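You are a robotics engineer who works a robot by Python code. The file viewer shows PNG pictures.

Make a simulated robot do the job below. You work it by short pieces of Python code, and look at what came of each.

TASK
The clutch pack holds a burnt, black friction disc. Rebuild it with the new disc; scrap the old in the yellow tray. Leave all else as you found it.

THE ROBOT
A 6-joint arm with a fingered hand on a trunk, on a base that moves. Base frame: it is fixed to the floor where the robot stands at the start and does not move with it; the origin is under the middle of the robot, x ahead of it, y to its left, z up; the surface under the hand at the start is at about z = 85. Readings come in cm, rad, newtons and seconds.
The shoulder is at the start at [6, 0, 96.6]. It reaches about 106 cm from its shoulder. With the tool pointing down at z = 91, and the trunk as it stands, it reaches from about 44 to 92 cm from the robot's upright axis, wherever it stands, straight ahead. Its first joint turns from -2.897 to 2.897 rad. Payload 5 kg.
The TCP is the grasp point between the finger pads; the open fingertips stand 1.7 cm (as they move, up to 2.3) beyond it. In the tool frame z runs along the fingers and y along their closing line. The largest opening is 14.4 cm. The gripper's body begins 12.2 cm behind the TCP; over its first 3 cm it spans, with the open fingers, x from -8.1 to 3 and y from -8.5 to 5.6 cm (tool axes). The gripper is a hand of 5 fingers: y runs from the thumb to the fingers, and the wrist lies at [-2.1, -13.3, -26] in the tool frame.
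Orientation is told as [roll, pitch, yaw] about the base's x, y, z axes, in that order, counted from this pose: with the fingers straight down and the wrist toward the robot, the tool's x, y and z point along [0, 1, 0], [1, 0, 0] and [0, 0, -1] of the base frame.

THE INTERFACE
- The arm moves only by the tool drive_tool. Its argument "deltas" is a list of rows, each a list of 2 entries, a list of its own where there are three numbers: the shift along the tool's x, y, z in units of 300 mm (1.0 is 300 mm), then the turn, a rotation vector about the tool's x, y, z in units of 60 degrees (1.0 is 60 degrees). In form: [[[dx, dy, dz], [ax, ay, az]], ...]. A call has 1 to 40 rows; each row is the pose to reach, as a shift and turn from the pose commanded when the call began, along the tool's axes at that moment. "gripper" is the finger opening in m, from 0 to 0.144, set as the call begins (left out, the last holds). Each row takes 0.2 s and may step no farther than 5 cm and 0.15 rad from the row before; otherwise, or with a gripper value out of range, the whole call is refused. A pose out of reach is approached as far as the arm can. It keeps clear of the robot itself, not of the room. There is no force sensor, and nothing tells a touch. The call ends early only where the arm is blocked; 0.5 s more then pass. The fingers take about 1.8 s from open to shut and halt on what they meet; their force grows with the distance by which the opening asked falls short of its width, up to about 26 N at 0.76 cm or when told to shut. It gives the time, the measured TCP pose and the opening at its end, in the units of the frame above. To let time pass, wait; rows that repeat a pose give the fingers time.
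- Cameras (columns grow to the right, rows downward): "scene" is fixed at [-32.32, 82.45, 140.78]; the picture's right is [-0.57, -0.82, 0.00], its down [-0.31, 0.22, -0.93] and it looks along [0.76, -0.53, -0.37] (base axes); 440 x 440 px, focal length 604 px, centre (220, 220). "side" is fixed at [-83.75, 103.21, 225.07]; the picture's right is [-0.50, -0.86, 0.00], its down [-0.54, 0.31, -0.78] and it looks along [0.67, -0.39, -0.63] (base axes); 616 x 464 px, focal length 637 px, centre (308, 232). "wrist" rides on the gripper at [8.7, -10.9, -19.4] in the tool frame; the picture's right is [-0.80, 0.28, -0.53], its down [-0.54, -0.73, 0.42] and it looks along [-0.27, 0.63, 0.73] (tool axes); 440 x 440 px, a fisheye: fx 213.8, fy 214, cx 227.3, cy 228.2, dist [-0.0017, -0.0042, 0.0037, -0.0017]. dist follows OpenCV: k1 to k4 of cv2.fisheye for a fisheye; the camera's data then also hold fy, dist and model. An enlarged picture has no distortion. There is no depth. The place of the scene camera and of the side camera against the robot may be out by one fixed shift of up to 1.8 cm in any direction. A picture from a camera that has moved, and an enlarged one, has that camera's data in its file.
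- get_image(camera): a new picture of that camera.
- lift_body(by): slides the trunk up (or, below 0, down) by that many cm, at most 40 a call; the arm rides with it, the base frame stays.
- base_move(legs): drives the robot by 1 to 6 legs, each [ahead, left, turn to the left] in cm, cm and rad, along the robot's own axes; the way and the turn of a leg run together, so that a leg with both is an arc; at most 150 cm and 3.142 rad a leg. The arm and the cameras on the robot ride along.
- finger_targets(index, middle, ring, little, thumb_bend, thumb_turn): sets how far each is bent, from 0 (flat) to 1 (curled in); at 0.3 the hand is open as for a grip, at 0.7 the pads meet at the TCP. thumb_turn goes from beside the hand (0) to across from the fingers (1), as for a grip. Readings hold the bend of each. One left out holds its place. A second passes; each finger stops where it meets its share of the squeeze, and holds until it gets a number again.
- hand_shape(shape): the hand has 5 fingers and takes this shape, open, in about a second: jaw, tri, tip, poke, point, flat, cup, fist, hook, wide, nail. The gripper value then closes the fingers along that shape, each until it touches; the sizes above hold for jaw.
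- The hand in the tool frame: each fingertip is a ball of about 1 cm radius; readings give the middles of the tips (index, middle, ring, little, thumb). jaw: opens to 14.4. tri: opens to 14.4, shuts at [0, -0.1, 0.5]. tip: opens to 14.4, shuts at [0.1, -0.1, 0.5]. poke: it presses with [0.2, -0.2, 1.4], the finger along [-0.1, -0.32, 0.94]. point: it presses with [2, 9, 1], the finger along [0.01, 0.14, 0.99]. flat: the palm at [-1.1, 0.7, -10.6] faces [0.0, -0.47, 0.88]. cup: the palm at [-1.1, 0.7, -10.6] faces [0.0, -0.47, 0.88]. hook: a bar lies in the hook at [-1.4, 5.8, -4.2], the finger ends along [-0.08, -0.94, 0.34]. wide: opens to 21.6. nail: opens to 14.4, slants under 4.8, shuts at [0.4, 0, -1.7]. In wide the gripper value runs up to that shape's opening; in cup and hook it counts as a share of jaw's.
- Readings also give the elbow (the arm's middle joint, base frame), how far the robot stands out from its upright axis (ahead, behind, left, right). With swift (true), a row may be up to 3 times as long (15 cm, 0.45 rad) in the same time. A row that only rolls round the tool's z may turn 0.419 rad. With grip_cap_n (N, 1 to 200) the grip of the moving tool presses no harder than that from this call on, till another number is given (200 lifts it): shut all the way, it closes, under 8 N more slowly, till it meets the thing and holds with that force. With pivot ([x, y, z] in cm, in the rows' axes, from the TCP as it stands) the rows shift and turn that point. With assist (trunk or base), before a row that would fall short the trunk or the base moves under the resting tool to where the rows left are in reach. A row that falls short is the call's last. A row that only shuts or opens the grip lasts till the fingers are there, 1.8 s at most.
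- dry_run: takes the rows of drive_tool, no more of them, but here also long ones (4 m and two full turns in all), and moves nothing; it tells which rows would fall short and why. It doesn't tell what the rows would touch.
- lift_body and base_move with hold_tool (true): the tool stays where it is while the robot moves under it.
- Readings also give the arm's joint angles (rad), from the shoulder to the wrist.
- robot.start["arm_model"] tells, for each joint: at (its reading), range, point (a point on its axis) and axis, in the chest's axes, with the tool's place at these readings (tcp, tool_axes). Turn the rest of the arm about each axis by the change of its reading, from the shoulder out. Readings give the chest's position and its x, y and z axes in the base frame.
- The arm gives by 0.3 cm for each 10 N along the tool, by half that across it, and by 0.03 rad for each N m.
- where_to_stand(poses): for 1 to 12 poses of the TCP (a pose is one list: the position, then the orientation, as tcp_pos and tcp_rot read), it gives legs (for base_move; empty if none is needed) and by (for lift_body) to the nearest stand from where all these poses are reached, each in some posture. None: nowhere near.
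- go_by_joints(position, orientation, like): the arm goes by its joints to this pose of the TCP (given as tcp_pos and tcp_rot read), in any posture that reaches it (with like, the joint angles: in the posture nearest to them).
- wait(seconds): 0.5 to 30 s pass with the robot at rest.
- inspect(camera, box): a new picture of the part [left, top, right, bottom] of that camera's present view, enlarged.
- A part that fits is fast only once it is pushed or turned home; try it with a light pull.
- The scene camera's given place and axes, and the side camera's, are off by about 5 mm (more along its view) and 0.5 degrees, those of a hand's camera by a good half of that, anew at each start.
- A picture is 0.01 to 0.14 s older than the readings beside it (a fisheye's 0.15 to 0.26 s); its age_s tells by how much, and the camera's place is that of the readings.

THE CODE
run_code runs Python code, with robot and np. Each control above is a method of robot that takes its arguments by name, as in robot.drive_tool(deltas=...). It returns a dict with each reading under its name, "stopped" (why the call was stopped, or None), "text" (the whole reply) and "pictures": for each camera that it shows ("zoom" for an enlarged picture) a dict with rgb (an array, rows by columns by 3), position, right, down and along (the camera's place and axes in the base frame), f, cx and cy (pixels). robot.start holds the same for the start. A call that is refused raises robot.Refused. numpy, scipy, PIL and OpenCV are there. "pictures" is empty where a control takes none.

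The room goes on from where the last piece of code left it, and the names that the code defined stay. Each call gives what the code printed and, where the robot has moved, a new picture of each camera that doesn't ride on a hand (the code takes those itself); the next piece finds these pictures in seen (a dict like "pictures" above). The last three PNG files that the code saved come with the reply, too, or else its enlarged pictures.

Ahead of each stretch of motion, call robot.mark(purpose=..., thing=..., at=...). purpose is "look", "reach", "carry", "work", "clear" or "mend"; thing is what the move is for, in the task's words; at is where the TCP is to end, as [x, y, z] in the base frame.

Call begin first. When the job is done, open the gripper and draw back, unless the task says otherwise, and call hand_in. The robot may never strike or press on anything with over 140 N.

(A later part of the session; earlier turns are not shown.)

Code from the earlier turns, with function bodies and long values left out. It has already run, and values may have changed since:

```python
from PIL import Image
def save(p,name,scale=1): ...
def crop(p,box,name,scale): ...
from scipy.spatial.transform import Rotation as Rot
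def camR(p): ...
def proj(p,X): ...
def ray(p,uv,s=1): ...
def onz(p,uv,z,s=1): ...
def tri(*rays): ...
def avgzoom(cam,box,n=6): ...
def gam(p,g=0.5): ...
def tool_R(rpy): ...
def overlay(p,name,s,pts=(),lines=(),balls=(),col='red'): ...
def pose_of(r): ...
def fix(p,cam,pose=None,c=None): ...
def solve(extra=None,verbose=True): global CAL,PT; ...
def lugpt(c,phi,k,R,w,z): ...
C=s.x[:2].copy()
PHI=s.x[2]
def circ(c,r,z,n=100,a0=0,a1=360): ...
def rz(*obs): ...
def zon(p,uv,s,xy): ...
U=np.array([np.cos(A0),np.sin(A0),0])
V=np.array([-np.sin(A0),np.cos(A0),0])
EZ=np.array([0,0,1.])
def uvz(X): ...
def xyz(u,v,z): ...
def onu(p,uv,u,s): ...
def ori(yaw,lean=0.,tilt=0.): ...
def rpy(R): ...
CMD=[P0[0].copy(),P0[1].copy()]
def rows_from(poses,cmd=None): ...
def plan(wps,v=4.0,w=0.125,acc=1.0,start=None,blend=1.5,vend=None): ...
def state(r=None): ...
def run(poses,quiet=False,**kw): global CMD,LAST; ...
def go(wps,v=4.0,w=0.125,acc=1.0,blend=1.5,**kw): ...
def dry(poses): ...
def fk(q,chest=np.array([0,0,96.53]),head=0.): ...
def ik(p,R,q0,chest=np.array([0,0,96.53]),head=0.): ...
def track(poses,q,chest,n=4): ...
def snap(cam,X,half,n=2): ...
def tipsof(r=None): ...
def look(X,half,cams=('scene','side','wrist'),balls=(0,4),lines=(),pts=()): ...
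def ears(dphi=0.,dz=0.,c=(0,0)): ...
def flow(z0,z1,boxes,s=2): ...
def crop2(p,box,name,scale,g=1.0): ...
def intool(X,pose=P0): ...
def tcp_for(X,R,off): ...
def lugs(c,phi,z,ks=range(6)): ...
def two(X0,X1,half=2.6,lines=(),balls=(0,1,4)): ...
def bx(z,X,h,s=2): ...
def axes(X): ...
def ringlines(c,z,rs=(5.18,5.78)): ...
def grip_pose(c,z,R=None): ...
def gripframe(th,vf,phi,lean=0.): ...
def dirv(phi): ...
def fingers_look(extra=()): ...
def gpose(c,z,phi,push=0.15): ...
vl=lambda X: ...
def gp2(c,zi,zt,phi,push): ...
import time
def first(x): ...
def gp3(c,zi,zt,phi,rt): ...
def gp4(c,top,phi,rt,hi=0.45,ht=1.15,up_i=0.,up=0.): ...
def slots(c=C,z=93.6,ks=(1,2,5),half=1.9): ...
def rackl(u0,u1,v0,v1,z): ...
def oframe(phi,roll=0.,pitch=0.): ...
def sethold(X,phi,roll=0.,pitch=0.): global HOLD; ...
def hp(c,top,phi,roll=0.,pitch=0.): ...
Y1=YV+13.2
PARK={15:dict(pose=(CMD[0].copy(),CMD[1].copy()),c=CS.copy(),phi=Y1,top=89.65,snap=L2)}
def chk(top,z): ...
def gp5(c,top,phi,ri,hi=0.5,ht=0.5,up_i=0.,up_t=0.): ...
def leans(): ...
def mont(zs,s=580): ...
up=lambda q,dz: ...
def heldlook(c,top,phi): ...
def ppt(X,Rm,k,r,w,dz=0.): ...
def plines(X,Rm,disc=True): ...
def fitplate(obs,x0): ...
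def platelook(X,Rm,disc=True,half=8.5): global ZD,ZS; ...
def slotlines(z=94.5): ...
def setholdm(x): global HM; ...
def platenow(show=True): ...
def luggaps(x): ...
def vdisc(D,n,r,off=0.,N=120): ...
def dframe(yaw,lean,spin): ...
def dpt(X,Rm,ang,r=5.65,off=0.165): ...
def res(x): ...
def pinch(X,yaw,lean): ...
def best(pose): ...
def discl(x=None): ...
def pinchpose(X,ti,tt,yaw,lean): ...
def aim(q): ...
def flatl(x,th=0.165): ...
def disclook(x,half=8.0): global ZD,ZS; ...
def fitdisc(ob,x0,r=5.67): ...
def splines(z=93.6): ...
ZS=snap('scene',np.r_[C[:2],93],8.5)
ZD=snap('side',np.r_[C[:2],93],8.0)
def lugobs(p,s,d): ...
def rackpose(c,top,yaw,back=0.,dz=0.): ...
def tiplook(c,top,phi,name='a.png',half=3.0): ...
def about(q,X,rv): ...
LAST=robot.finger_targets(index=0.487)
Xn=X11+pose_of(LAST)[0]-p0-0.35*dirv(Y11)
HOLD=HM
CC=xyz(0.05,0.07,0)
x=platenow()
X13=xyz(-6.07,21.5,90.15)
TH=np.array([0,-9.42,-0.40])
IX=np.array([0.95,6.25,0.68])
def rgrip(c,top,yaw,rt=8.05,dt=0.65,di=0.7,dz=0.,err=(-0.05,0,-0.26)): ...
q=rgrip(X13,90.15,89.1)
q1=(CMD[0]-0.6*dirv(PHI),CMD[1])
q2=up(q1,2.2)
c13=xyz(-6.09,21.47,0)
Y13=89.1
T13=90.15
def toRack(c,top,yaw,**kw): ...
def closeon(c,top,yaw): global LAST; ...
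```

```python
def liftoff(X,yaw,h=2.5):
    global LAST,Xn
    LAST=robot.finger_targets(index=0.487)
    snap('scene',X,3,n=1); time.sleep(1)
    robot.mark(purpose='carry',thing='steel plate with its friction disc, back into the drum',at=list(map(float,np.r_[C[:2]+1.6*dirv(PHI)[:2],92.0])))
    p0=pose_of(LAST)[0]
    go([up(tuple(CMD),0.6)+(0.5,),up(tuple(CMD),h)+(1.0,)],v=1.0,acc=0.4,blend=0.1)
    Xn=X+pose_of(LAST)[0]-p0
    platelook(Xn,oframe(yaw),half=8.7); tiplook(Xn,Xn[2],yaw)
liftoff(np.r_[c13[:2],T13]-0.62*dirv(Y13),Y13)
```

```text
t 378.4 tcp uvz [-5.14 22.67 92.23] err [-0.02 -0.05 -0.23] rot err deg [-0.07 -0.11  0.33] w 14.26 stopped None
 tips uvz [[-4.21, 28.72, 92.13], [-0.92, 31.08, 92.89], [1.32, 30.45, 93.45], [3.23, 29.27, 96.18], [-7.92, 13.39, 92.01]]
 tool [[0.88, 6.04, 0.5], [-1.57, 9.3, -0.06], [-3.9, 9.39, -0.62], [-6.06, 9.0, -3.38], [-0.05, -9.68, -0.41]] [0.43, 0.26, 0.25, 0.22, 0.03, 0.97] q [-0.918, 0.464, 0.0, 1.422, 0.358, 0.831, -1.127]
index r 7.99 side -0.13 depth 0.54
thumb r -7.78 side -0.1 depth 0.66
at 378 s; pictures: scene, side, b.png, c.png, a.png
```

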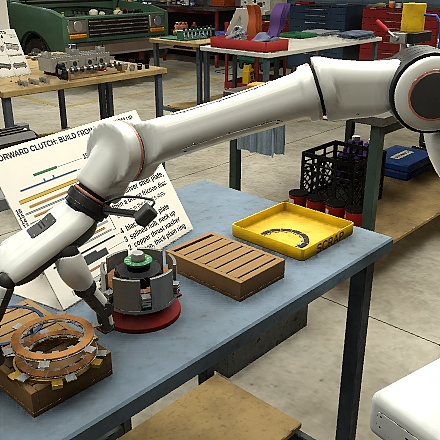

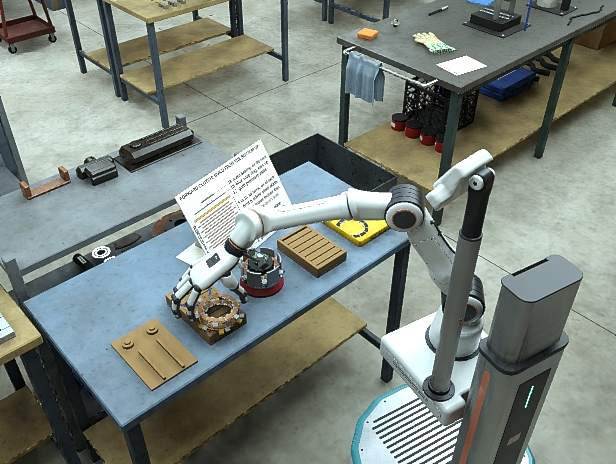

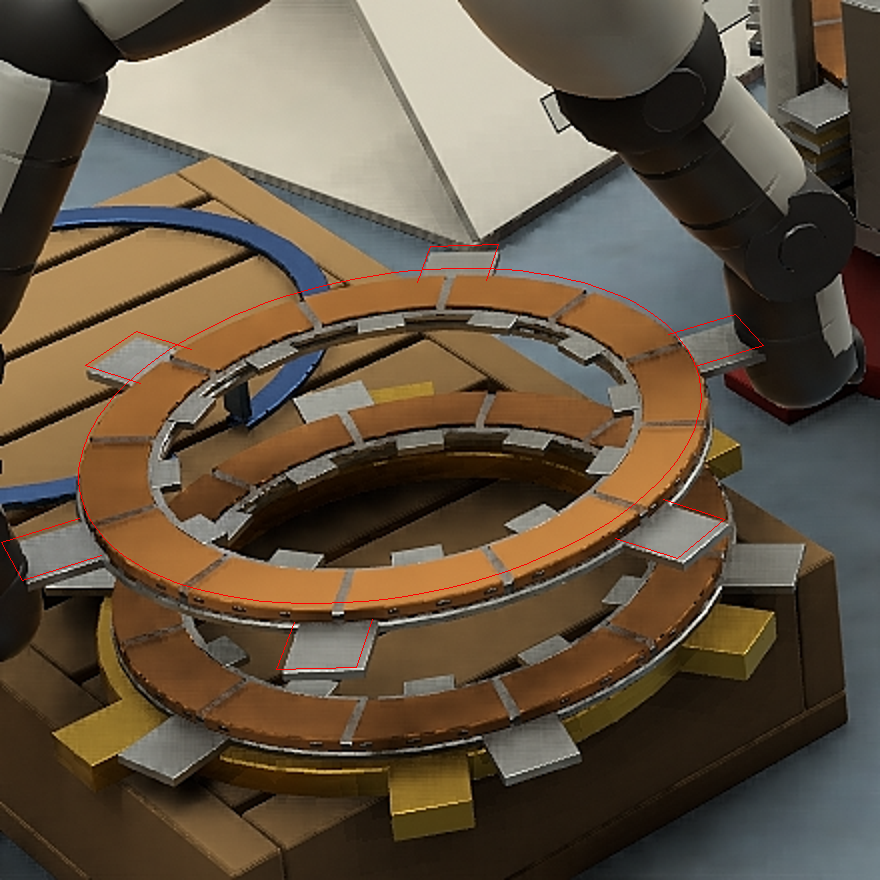

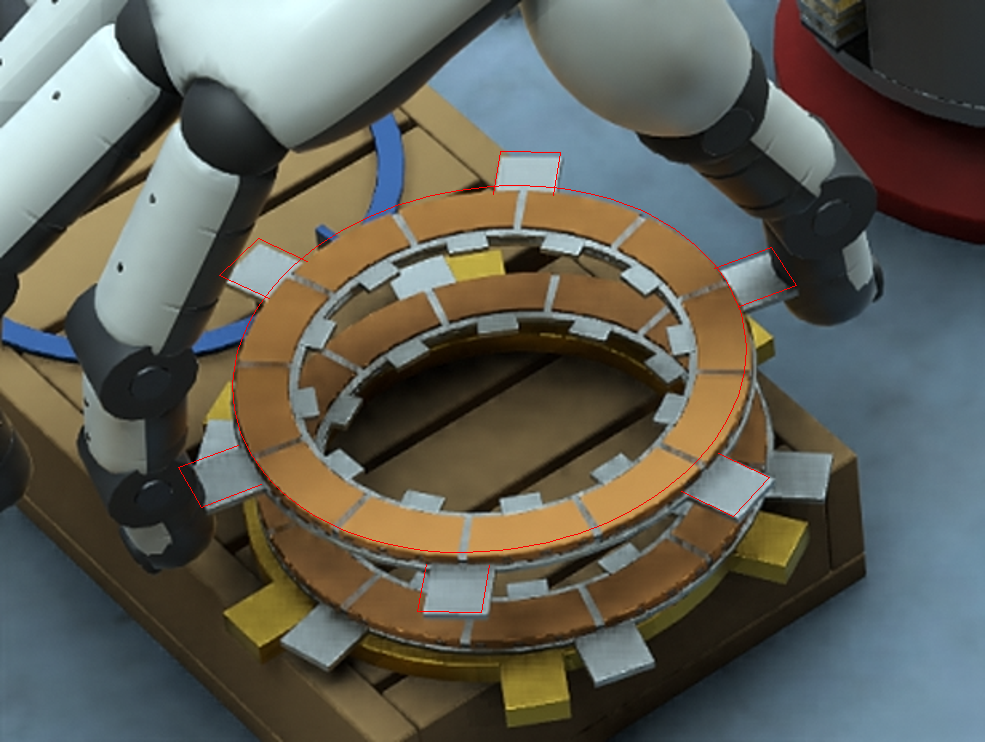

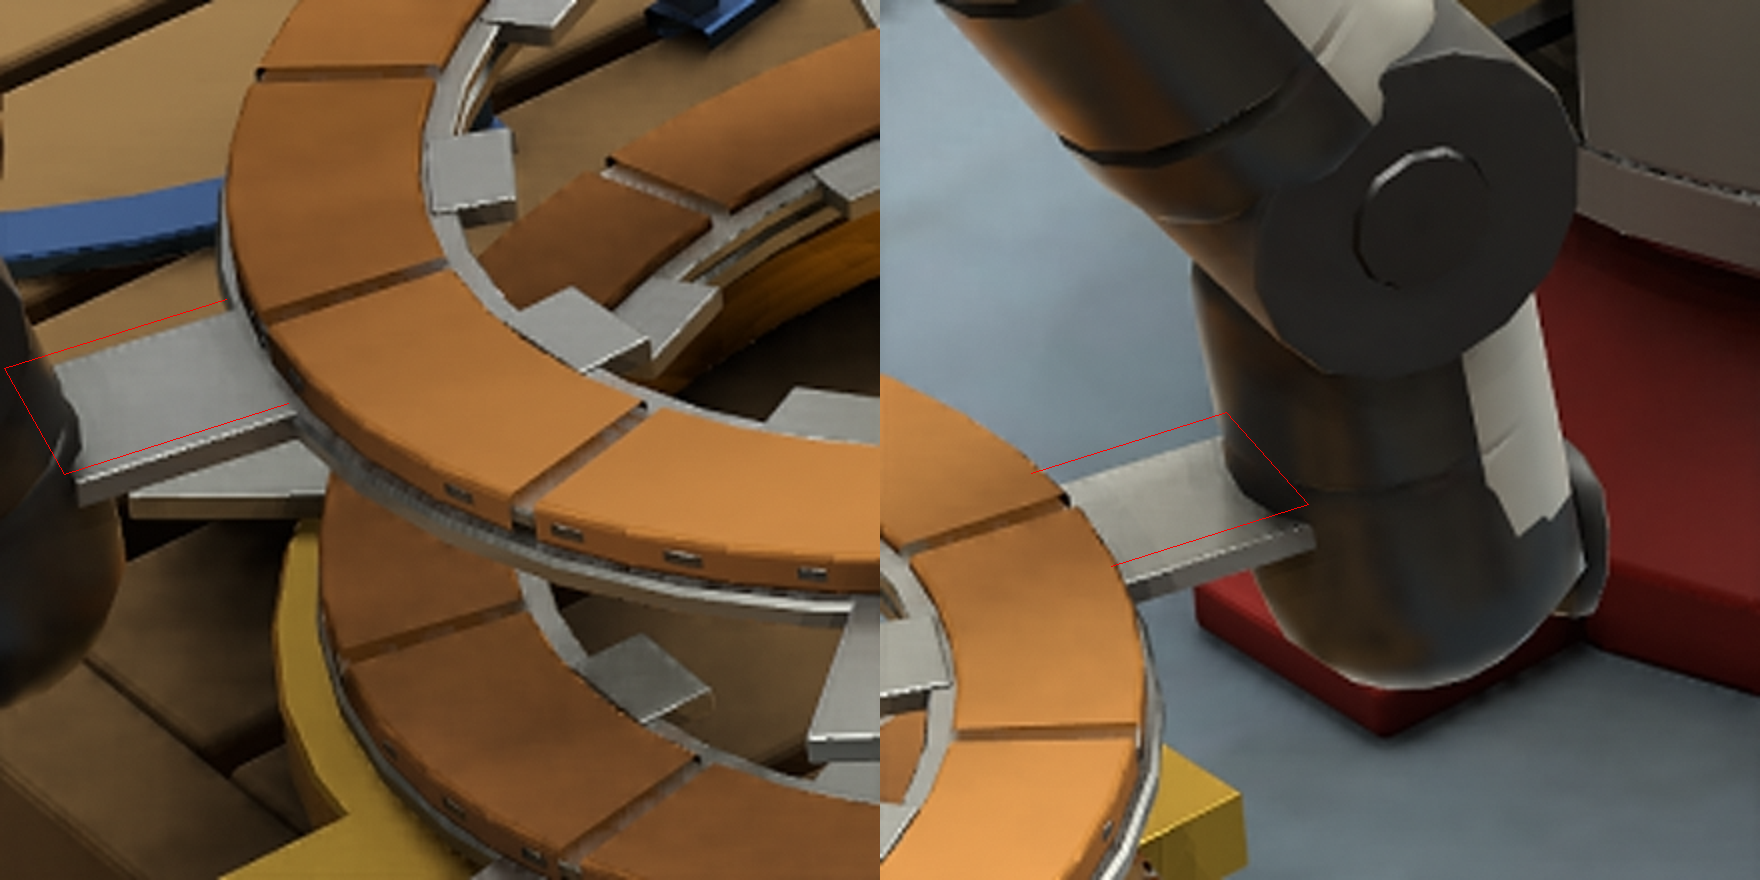

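```python
def toDrum(X,yaw,roll=0.,pitch=0.,zend=96.0):
    global HOLD,x
    setholdm(np.r_[X,yaw,roll,pitch]); HOLD=HM
    wps=[hp(X-0.5*V,97.0,yaw-2)+(2.5,),hp(xyz(-4.5,15.5,0),99.6,yaw-0.27*(yaw-PHI)),hp(xyz(-0.6,2.0,0),99.6,PHI+0.1*(yaw-PHI)),hp(C,98.0,PHI)+(2.0,),hp(C,zend,PHI)+(1.5,)]
    go(wps,v=3.5,w=0.11,acc=0.7,blend=0.9)
    x=platenow(); platelook(x[:3],oframe(*x[3:]))
toDrum(Xn-0.08*EZ+0.03*dirv(Y13),Y13+0.4)
```

```text
t 381.6 tcp uvz [ 1.89  0.23 95.81] err [ 0.04  0.13 -0.17] rot err deg [-0.08  0.15 -0.24] w 14.25 stopped None
 tips uvz [[6.79, 3.6, 95.7], [10.89, 2.96, 96.5], [11.98, 0.9, 97.06], [12.43, -1.3, 99.78], [-6.76, -4.13, 95.56]]
 tool [[0.83, 5.87, 0.51], [-1.57, 9.3, -0.06], [-3.9, 9.39, -0.62], [-6.06, 9.0, -3.38], [-0.05, -9.68, -0.41]] [0.43, 0.26, 0.25, 0.22, 0.03, 0.97] q [-0.705, 0.119, 0.0, 1.798, -0.183, 0.593, -0.105]
plate by readings [-0.04 -0.14 96.16] [42.98 -0.01  0.17]
at 382 s; pictures: scene, side, b.png, c.png
```

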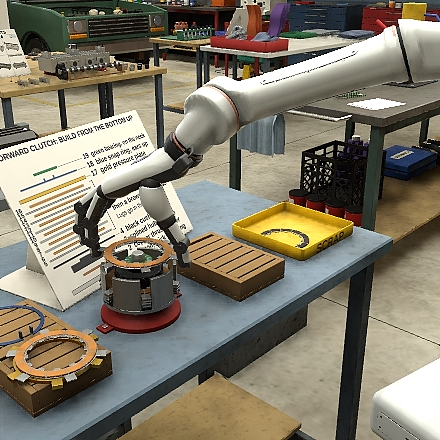

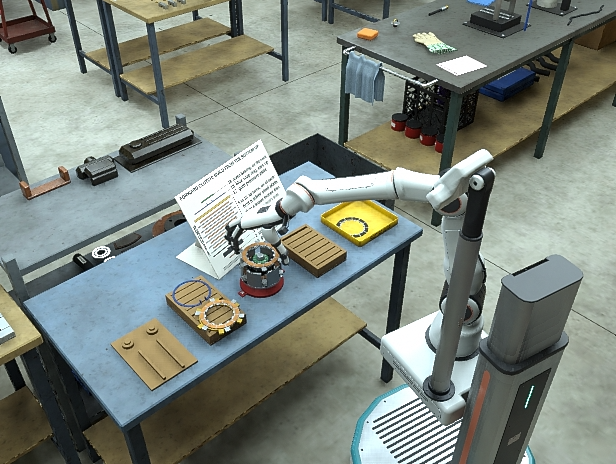

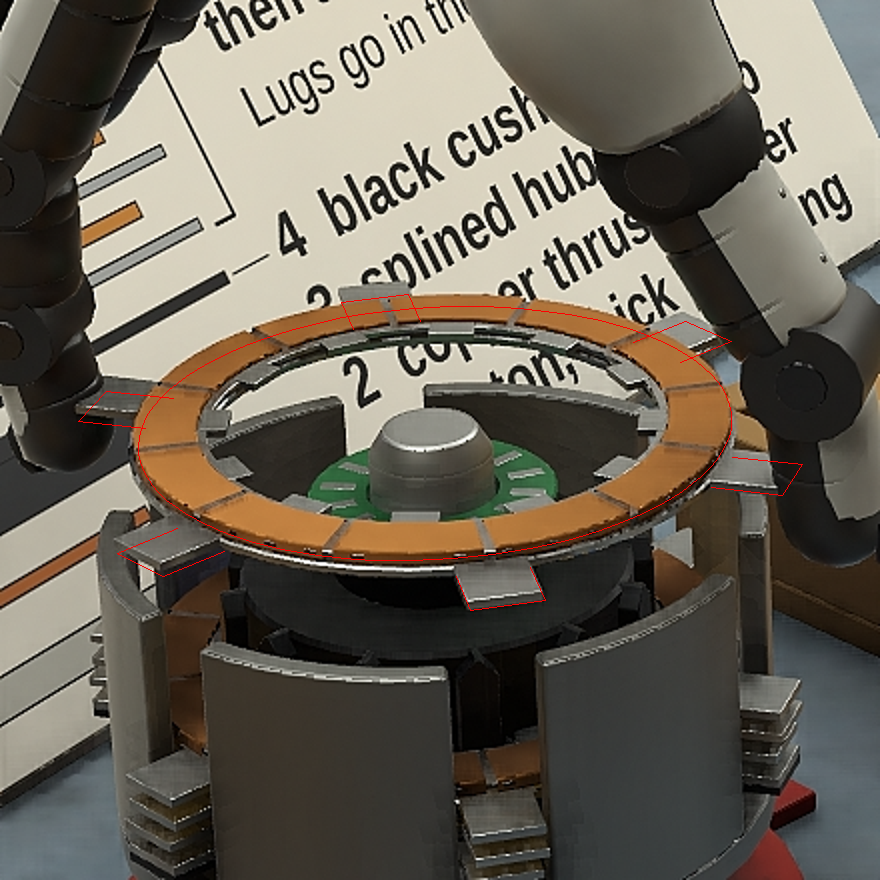

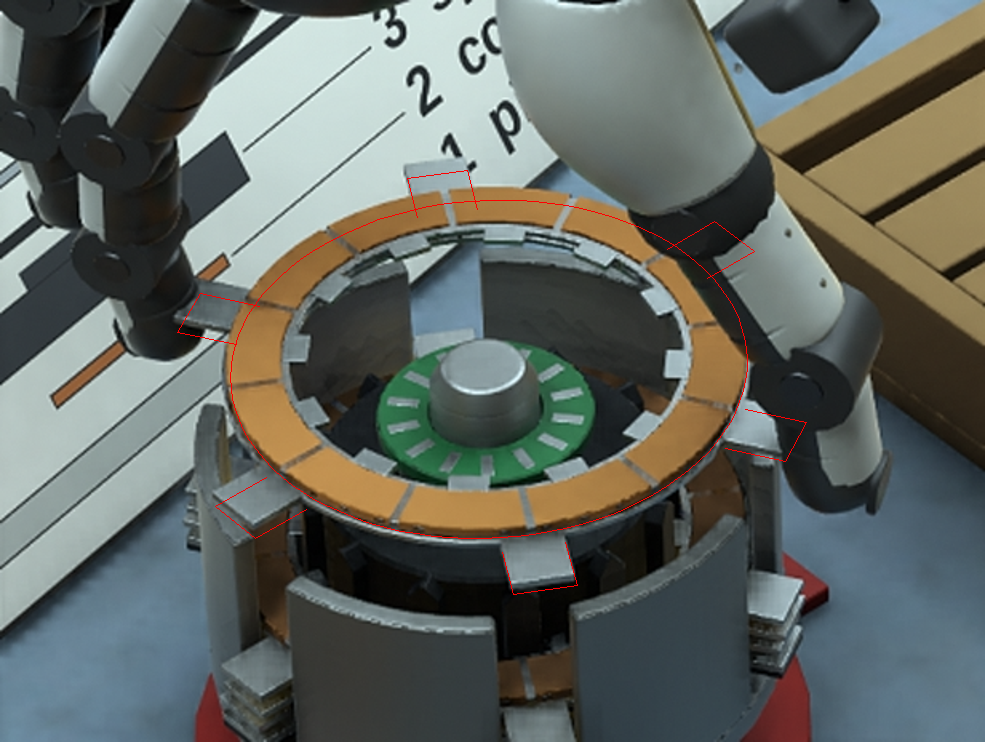

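```python
obs=lugobs(ZS,2,{0:[None,(76,405)],1:[(114,538),(161,562)],2:[(467,599),(542,592)],4:[(725,331),(681,313)],5:[(405,283),(338,289)]})
obs+=lugobs(ZD,1.6,{0:[None,(174,318)],1:[(212,494),(251,525)],2:[(511,586),(574,579)],5:[(463,157),(404,163)]})
x=fitplate(obs,x); luggaps(x)
ob=[(ZS,2,a,uv) for a,uv in {0:(158,384),30:(137,448),60:(199,511),90:(329,548),120:(490,547),150:(633,507),180:(721,448),210:(722,385),240:(646,330),270:(525,301),300:(386,301),330:(254,330)}.items()]
ob+=[(ZD,1.6,a,uv) for a,uv in {0:(247,301),30:(231,387),60:(282,468),90:(394,520),120:(530,526),150:(653,483),180:(727,407),270:(573,197),300:(446,190),330:(329,229)}.items()]
f=fitdisc(ob,x,5.62)
```

```text
fit uvz [ 0.17 -0.23 96.31] phi,roll,pitch [43.03 -0.11  1.04] res [-1.4 -0.2 -0.4  0.5 -1.3  0.6  0.2  1.9  0.  -0.3  2.4  1.5 -0.  -0.6 -0.7 -1.9 -0.4 -0.8 -0.3 -0.7  0.5 -0.4  1.2  0.7 -0.2 -1.   0.2 -2.7  0.8  0.7 -0.3
  2.4]
lug: tangential offset, top z [(0, -0.25, 96.42), (1, -0.14, 96.36), (2, 0.14, 96.25), (3, 0.31, 96.2), (4, 0.2, 96.27), (5, -0.08, 96.38)]
disc [ 0.19 -0.26 96.44] [42.93 -0.25  0.98] rms 2.17
at 382 s; pictures: none, as the robot has not moved
```

```python
setholdm(x); HOLD=HM
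CC=xyz(0.04,0.0,0)
go([hp(CC,95.3,PHI+0.1,-0.1,0),hp(CC,94.62,PHI+0.1,-0.1,0)],v=0.8,acc=0.5,blend=0.1)
x=platenow(); luggaps(x); platelook(x[:3],oframe(*x[3:]),disc=False); slots(z=94.6,half=1.6).save('a.png')
```

```text
t 382.9 tcp uvz [ 1.65  0.48 94.28] err [ 0.1  -0.03 -0.19] rot err deg [-0.39  0.26 -0.03] w 14.25 stopped None
 tips uvz [[6.56, 3.84, 94.11], [10.66, 3.19, 94.86], [11.75, 1.12, 95.41], [12.22, -1.07, 98.14], [-7.01, -3.86, 94.14]]
 tool [[0.83, 5.87, 0.51], [-1.57, 9.3, -0.06], [-3.9, 9.39, -0.62], [-6.06, 9.0, -3.38], [-0.05, -9.68, -0.41]] [0.43, 0.26, 0.25, 0.22, 0.03, 0.97] q [-0.707, 0.134, 0.0, 1.815, -0.173, 0.565, -0.094]
plate by readings [-0.07  0.03 94.8 ] [42.86  0.1   0.42]
lug: tangential offset, top z [(0, 0.07, 94.85), (1, 0.08, 94.83), (2, 0.02, 94.79), (3, -0.04, 94.76), (4, -0.05, 94.77), (5, 0.01, 94.81)]
at 383 s; pictures: scene, side, b.png, c.png, a.png
```

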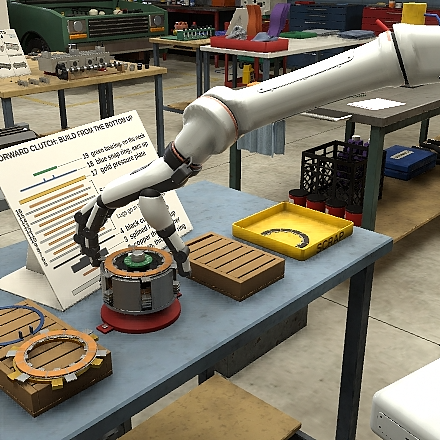

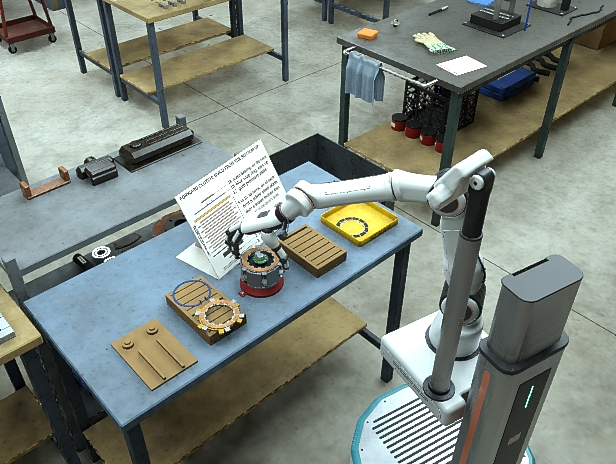

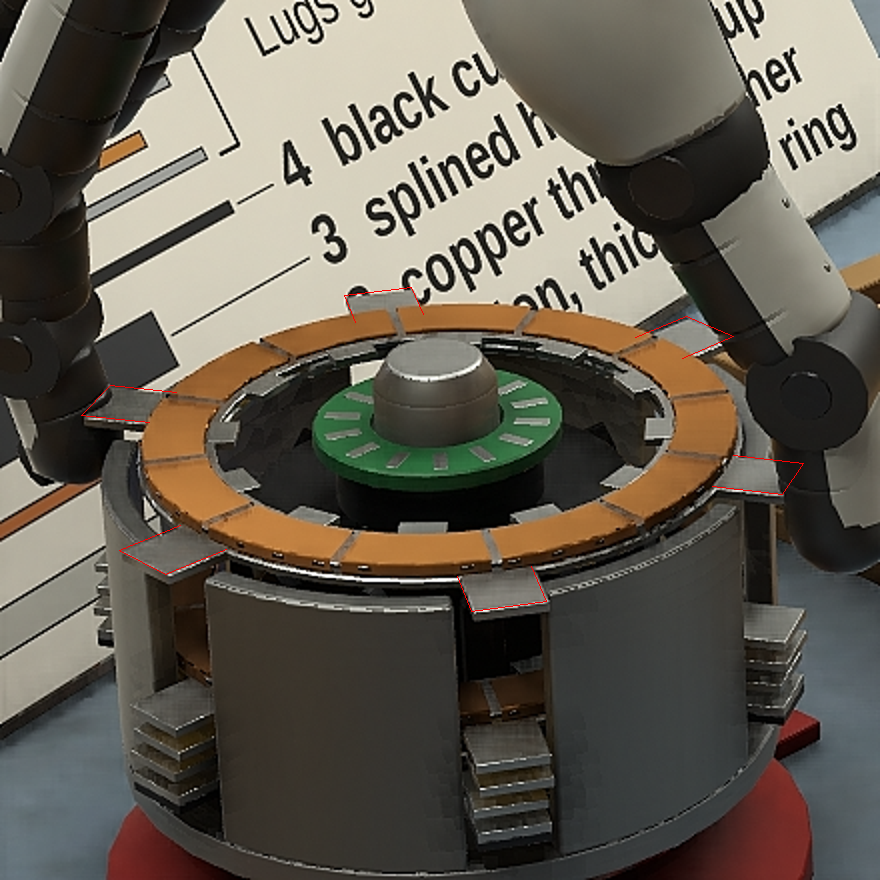

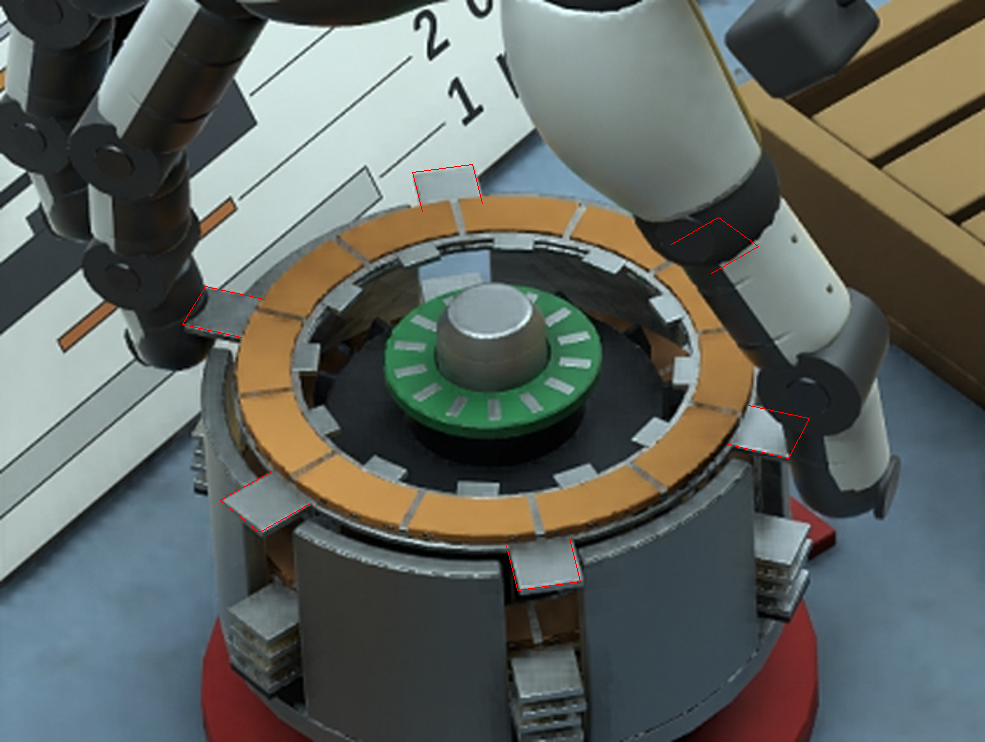

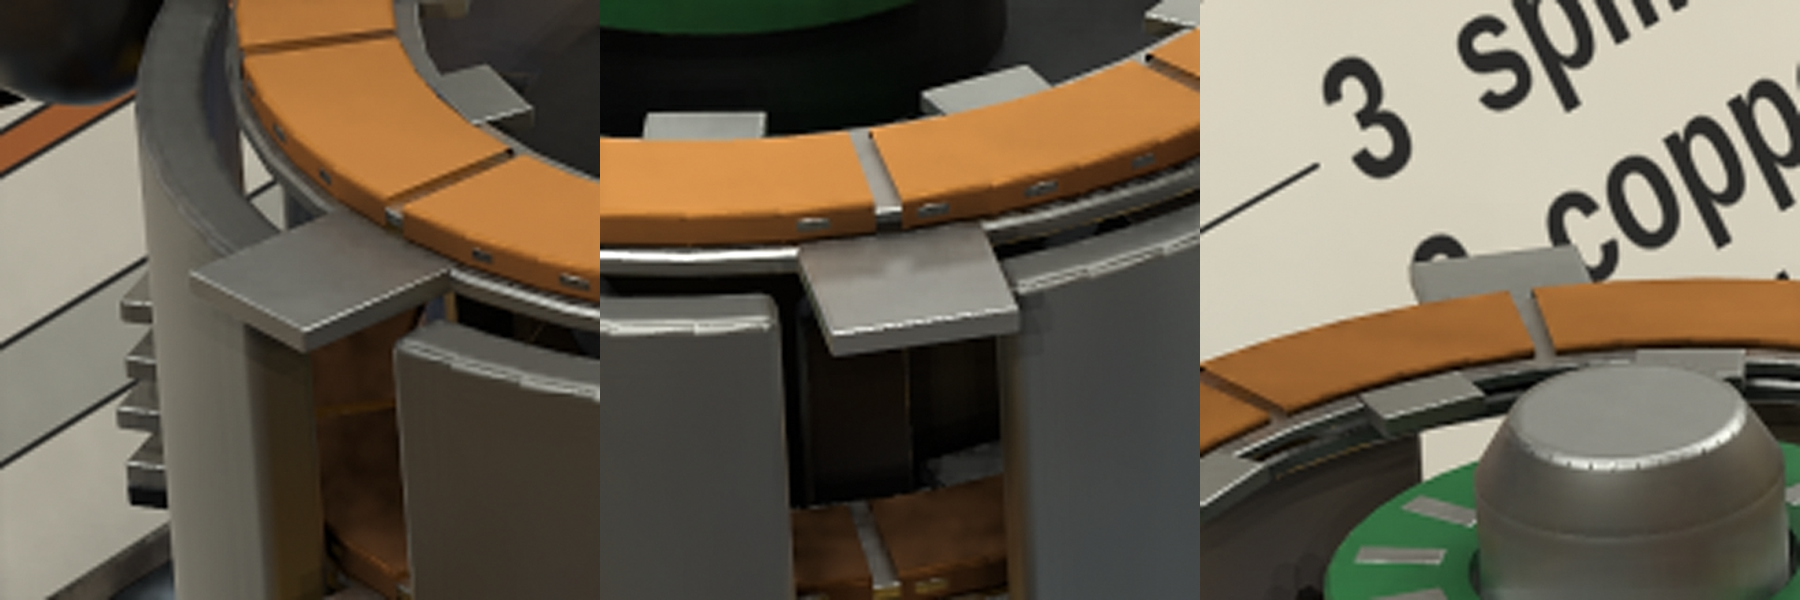

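```python
CC=xyz(0.11,0.03,0)
go([hp(CC,94.58,PHI-0.15,-0.1,0)+(0.15,),hp(CC,92.55,PHI-0.15,-0.1,0.3)+(0.5,)],v=0.5,acc=0.4,blend=0.02)
x=platenow(); luggaps(x); platelook(x[:3],oframe(*x[3:]),disc=False); slots(z=92.6,half=1.9).save('a.png')
```

```text
t 384.3 tcp uvz [ 1.9   0.5  92.19] err [-0.07 -0.02 -0.16] rot err deg [-0.29  0.11  0.  ] w 14.25 stopped None
 tips uvz [[6.83, 3.83, 92.03], [10.93, 3.16, 92.79], [12.0, 1.09, 93.34], [12.46, -1.11, 96.06], [-6.79, -3.8, 92.03]]
 tool [[0.83, 5.87, 0.51], [-1.57, 9.3, -0.06], [-3.9, 9.39, -0.62], [-6.06, 9.0, -3.38], [-0.05, -9.68, -0.41]] [0.43, 0.26, 0.25, 0.22, 0.03, 0.97] q [-0.709, 0.154, 0.0, 1.843, -0.173, 0.51, -0.059]
plate by readings [ 0.18  0.05 92.71] [42.58  0.1   0.54]
lug: tangential offset, top z [(0, -0.06, 92.76), (1, -0.2, 92.75), (2, -0.15, 92.69), (3, 0.03, 92.65), (4, 0.16, 92.67), (5, 0.12, 92.73)]
at 384 s; pictures: scene, side, b.png, c.png, a.png
```

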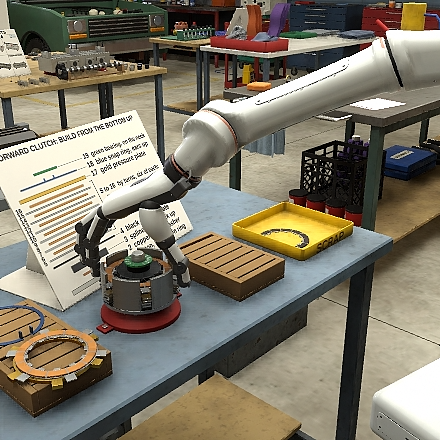

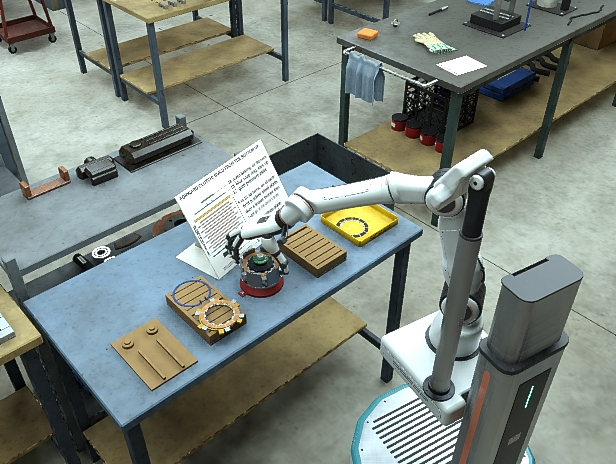

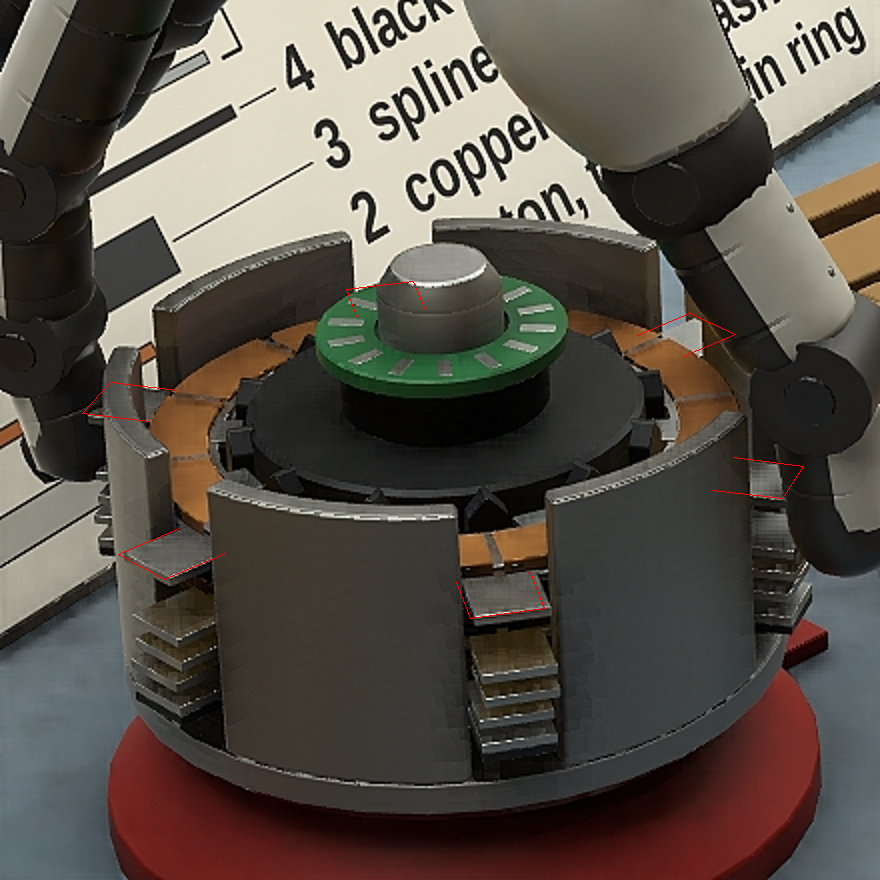

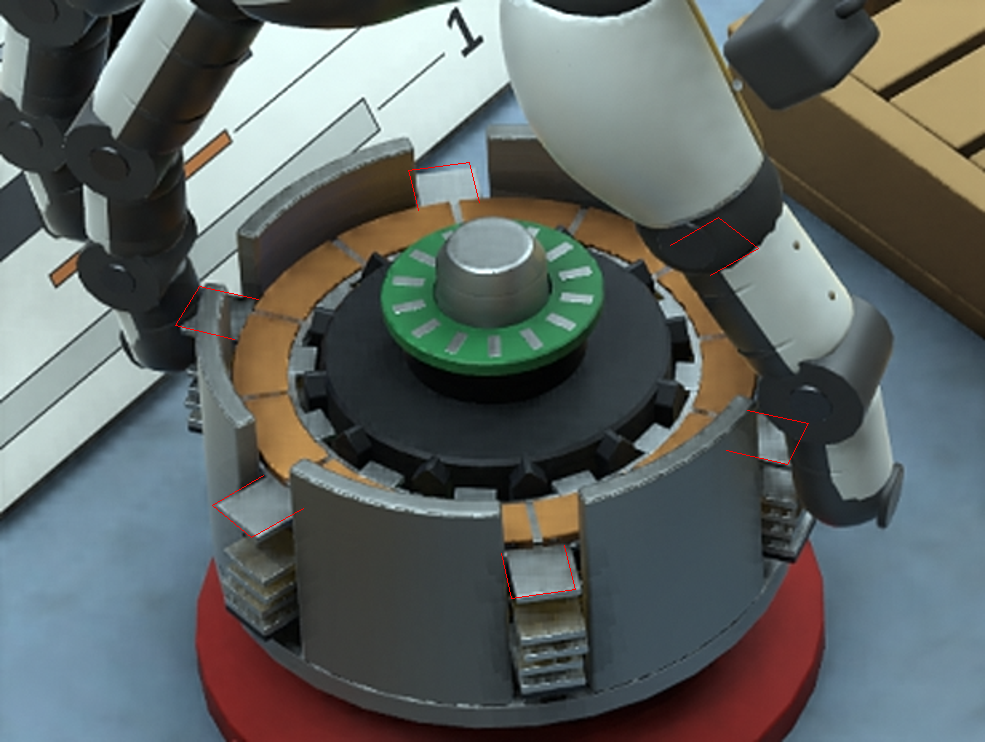

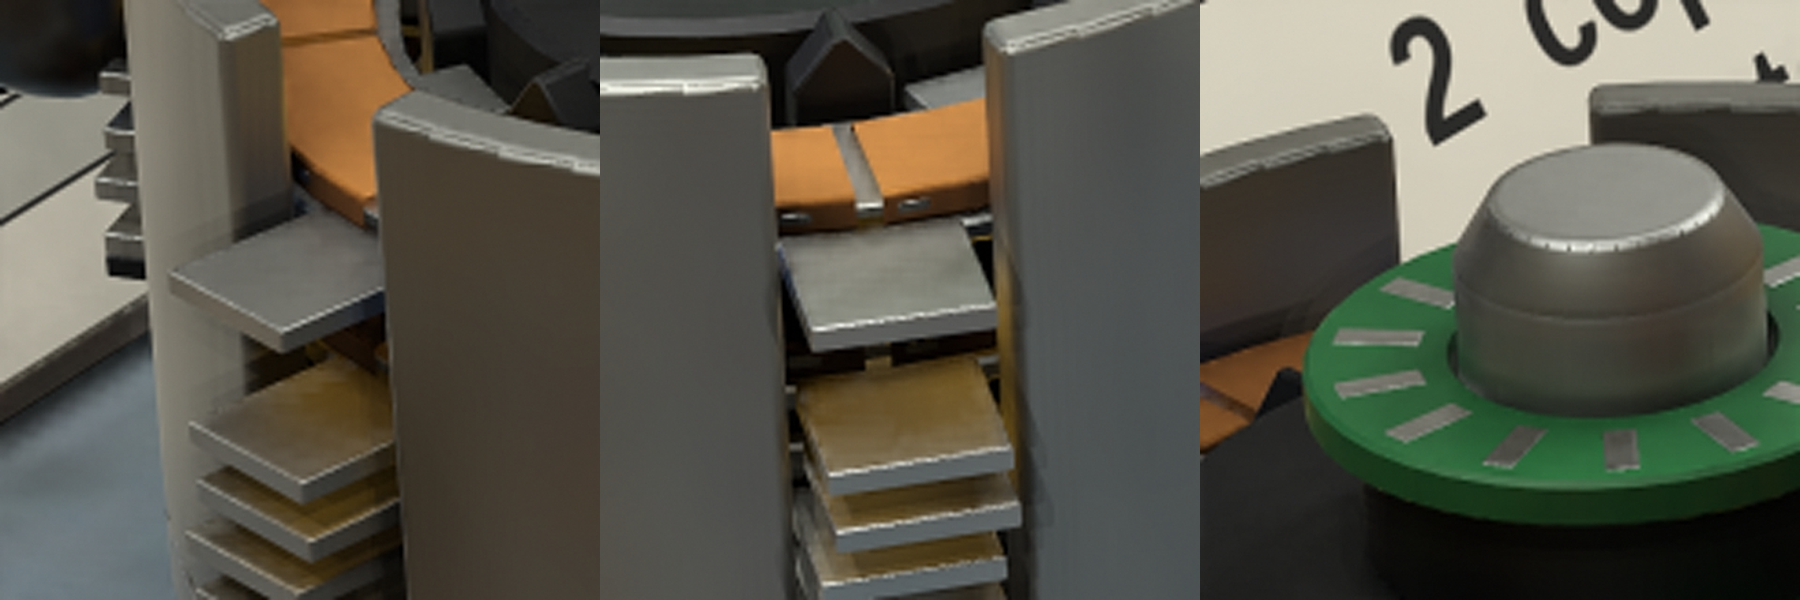

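```python
def letgo(top):
    q1=(CMD[0]-0.6*dirv(PHI),CMD[1]); q2=up(q1,2.2)
    robot.mark(purpose='clear',thing='steel plate',at=list(map(float,q2[0])))
    run([tuple(CMD)]*4+plan([q1,q2],v=1.2,acc=0.6,blend=0.2),gripper=0.171)
    ims=[]
    for k in (1,2,3):
        zz=snap('scene',np.r_[C[:2],top-0.3]+6.5*dirv(PHI+60*k),2.2); overlay(zz,'a.png',2,lines=lugs(C,PHI,top,[k])); ims.append(Image.open('a.png').resize((600,600)))
    Mo=Image.new('RGB',(1800,600))
    for j,im in enumerate(ims): Mo.paste(im,(600*j,0))
    Mo.save('a.png')
letgo(92.11)
X15=xyz(-6.08,20.55,89.65)
platelook(X15,oframe(Y1),half=8.7)
```

```text
t 387.2 tcp uvz [ 1.29  0.16 94.37] err [ 0.02  0.01 -0.14] rot err deg [-0.13  0.05  0.01] w 17.18 stopped None
 tips uvz [[9.41, 5.14, 95.32], [10.61, 2.97, 95.21], [11.57, 0.86, 95.62], [12.09, -1.33, 98.52], [-7.39, -4.13, 94.23]]
 tool [[0.91, 9.52, -0.41], [-1.57, 9.64, -0.3], [-3.88, 9.6, -0.72], [-6.07, 9.27, -3.65], [-0.05, -9.68, -0.41]] [0.26, 0.25, 0.24, 0.18, 0.0, 1.0] q [-0.709, 0.119, 0.0, 1.831, -0.185, 0.565, -0.08]
at 387 s; pictures: scene, side, a.png, b.png, c.png
```

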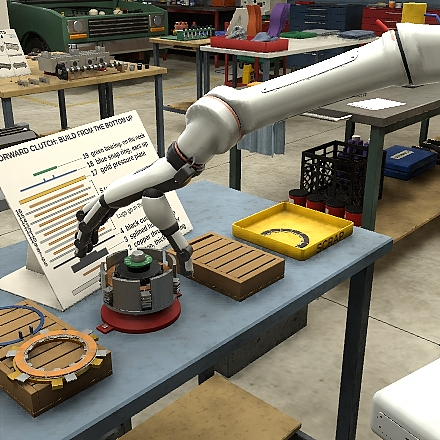

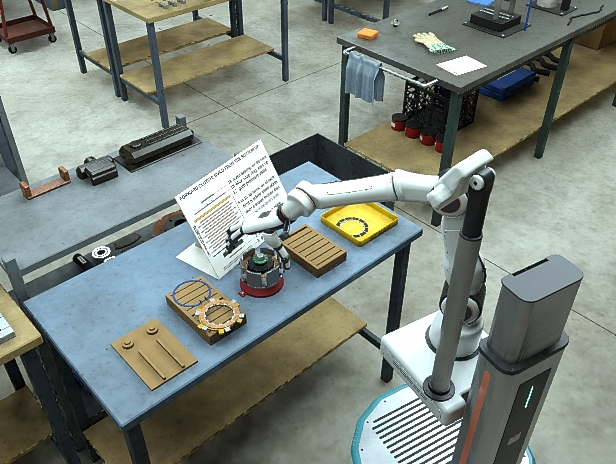

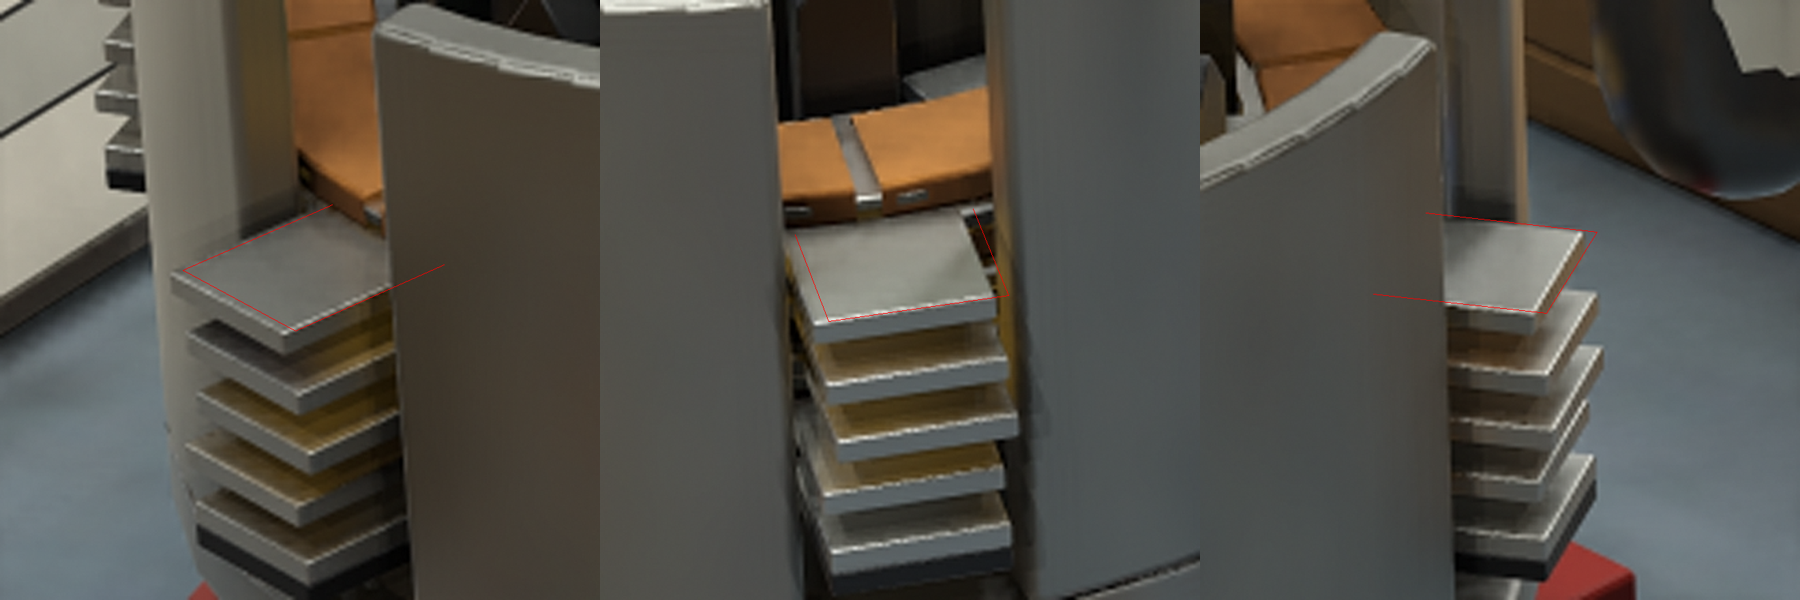

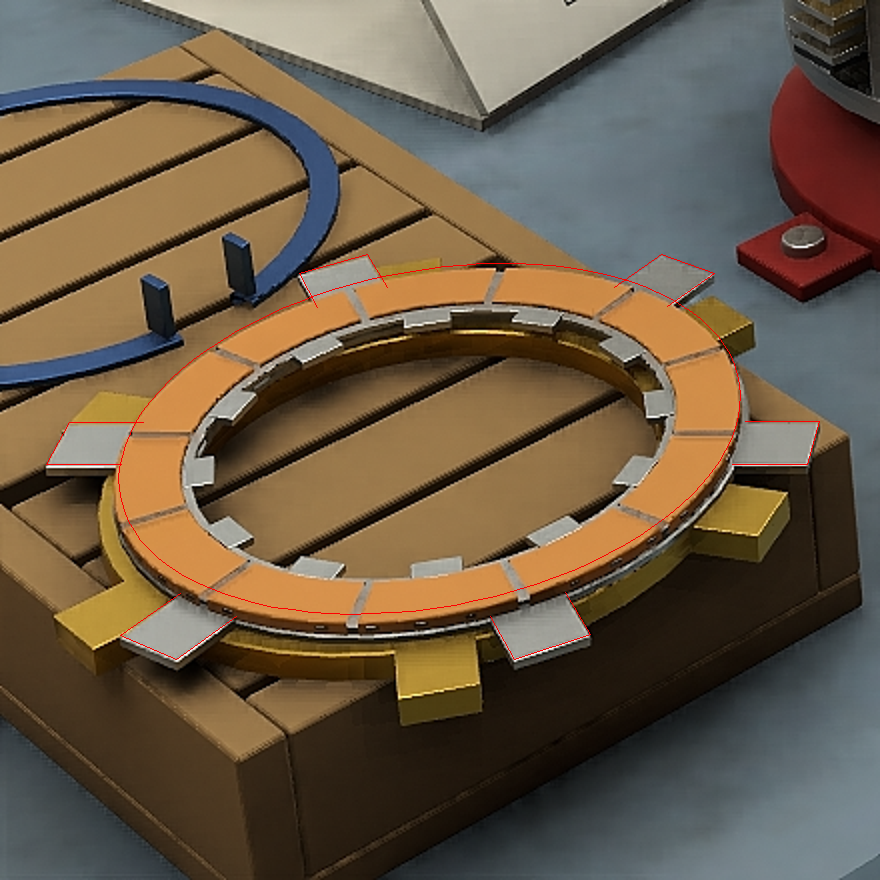

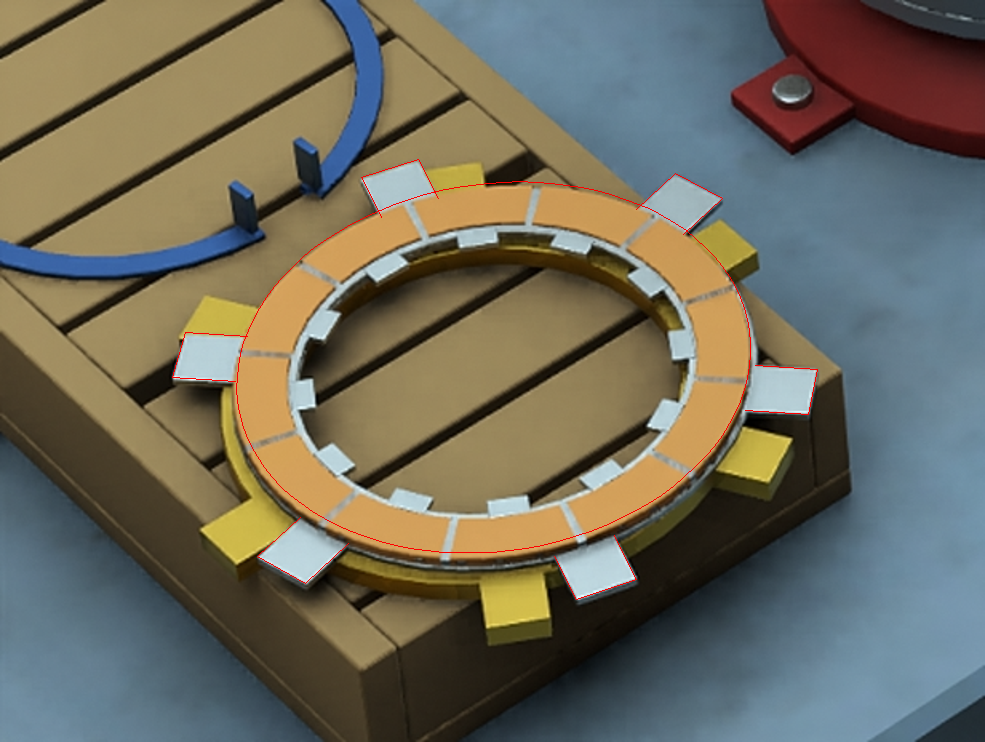

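```python
c15=xyz(-6.08,20.55,0); Y15=115.9; T15=89.65
c15b=c15+0.78*dirv(Y15)
kw=dict(dt=0.55,di=0.6,err=(0.05,0,-0.18))
g=rgrip(c15b,T15,Y15,rt=8.0,**kw)
wps=[up(tuple(CMD),2.6),rgrip(c15,T15,Y15,rt=8.6,dz=5.2,**kw),rgrip(c15,T15,Y15,rt=8.6,dz=0.5,**kw)+(1.8,),rgrip(c15,T15,Y15,rt=8.25,**kw)+(0.7,)]
P=plan(wps,v=4,w=0.125,acc=1.0,blend=0.6)
tips=np.array([[0.9,9.2,0],[-1.7,9.2,0],[-3.9,9.4,-0.6],[-6,8.6,-3.2],[0,-9.5,-0.5]])
print('least clearance to the drum',min(max(np.linalg.norm(t[:2]-C[:2])-7.45,t[2]-95.5) for p,R in P for t in p+tips@R.T))
for p,R in P: print(np.round(uvz(p+R@tips[4]),1),end=' ')
dry(P)
```

```text
least clearance to the drum -0.18260639990463812
[-7.2 -4.  94.8] [-7.2 -4.  96.3] [-7.3 -3.5 96.7] [-7.3 -2.6 96.5] [-7.3 -1.5 96.2] [-7.1 -0.3 96. ] [-6.8  1.  95.7] [-6.5  2.4 95.5] [-6.1  4.  95.2] [-5.6  5.7 95. ] [-5.1  7.5 94.8] [-4.7  9.4 94.5] [-4.3 11.  94.3] [-4.1 12.  93.9] [-4.  12.1 92.3] [-4.  12.1 90.6] [-4.1 12.2 89.5] [-4.1 12.4 89. ] every row is in reach
fingertips at the last pose, as now bent (base frame): [[36.3, 70.1, 90.4], [38.6, 71.1, 90.3], [40.7, 72.0, 90.8], [43.0, 72.4, 93.6], [44.6, 52.7, 89.2]]
at 387 s; pictures: scene, side
```

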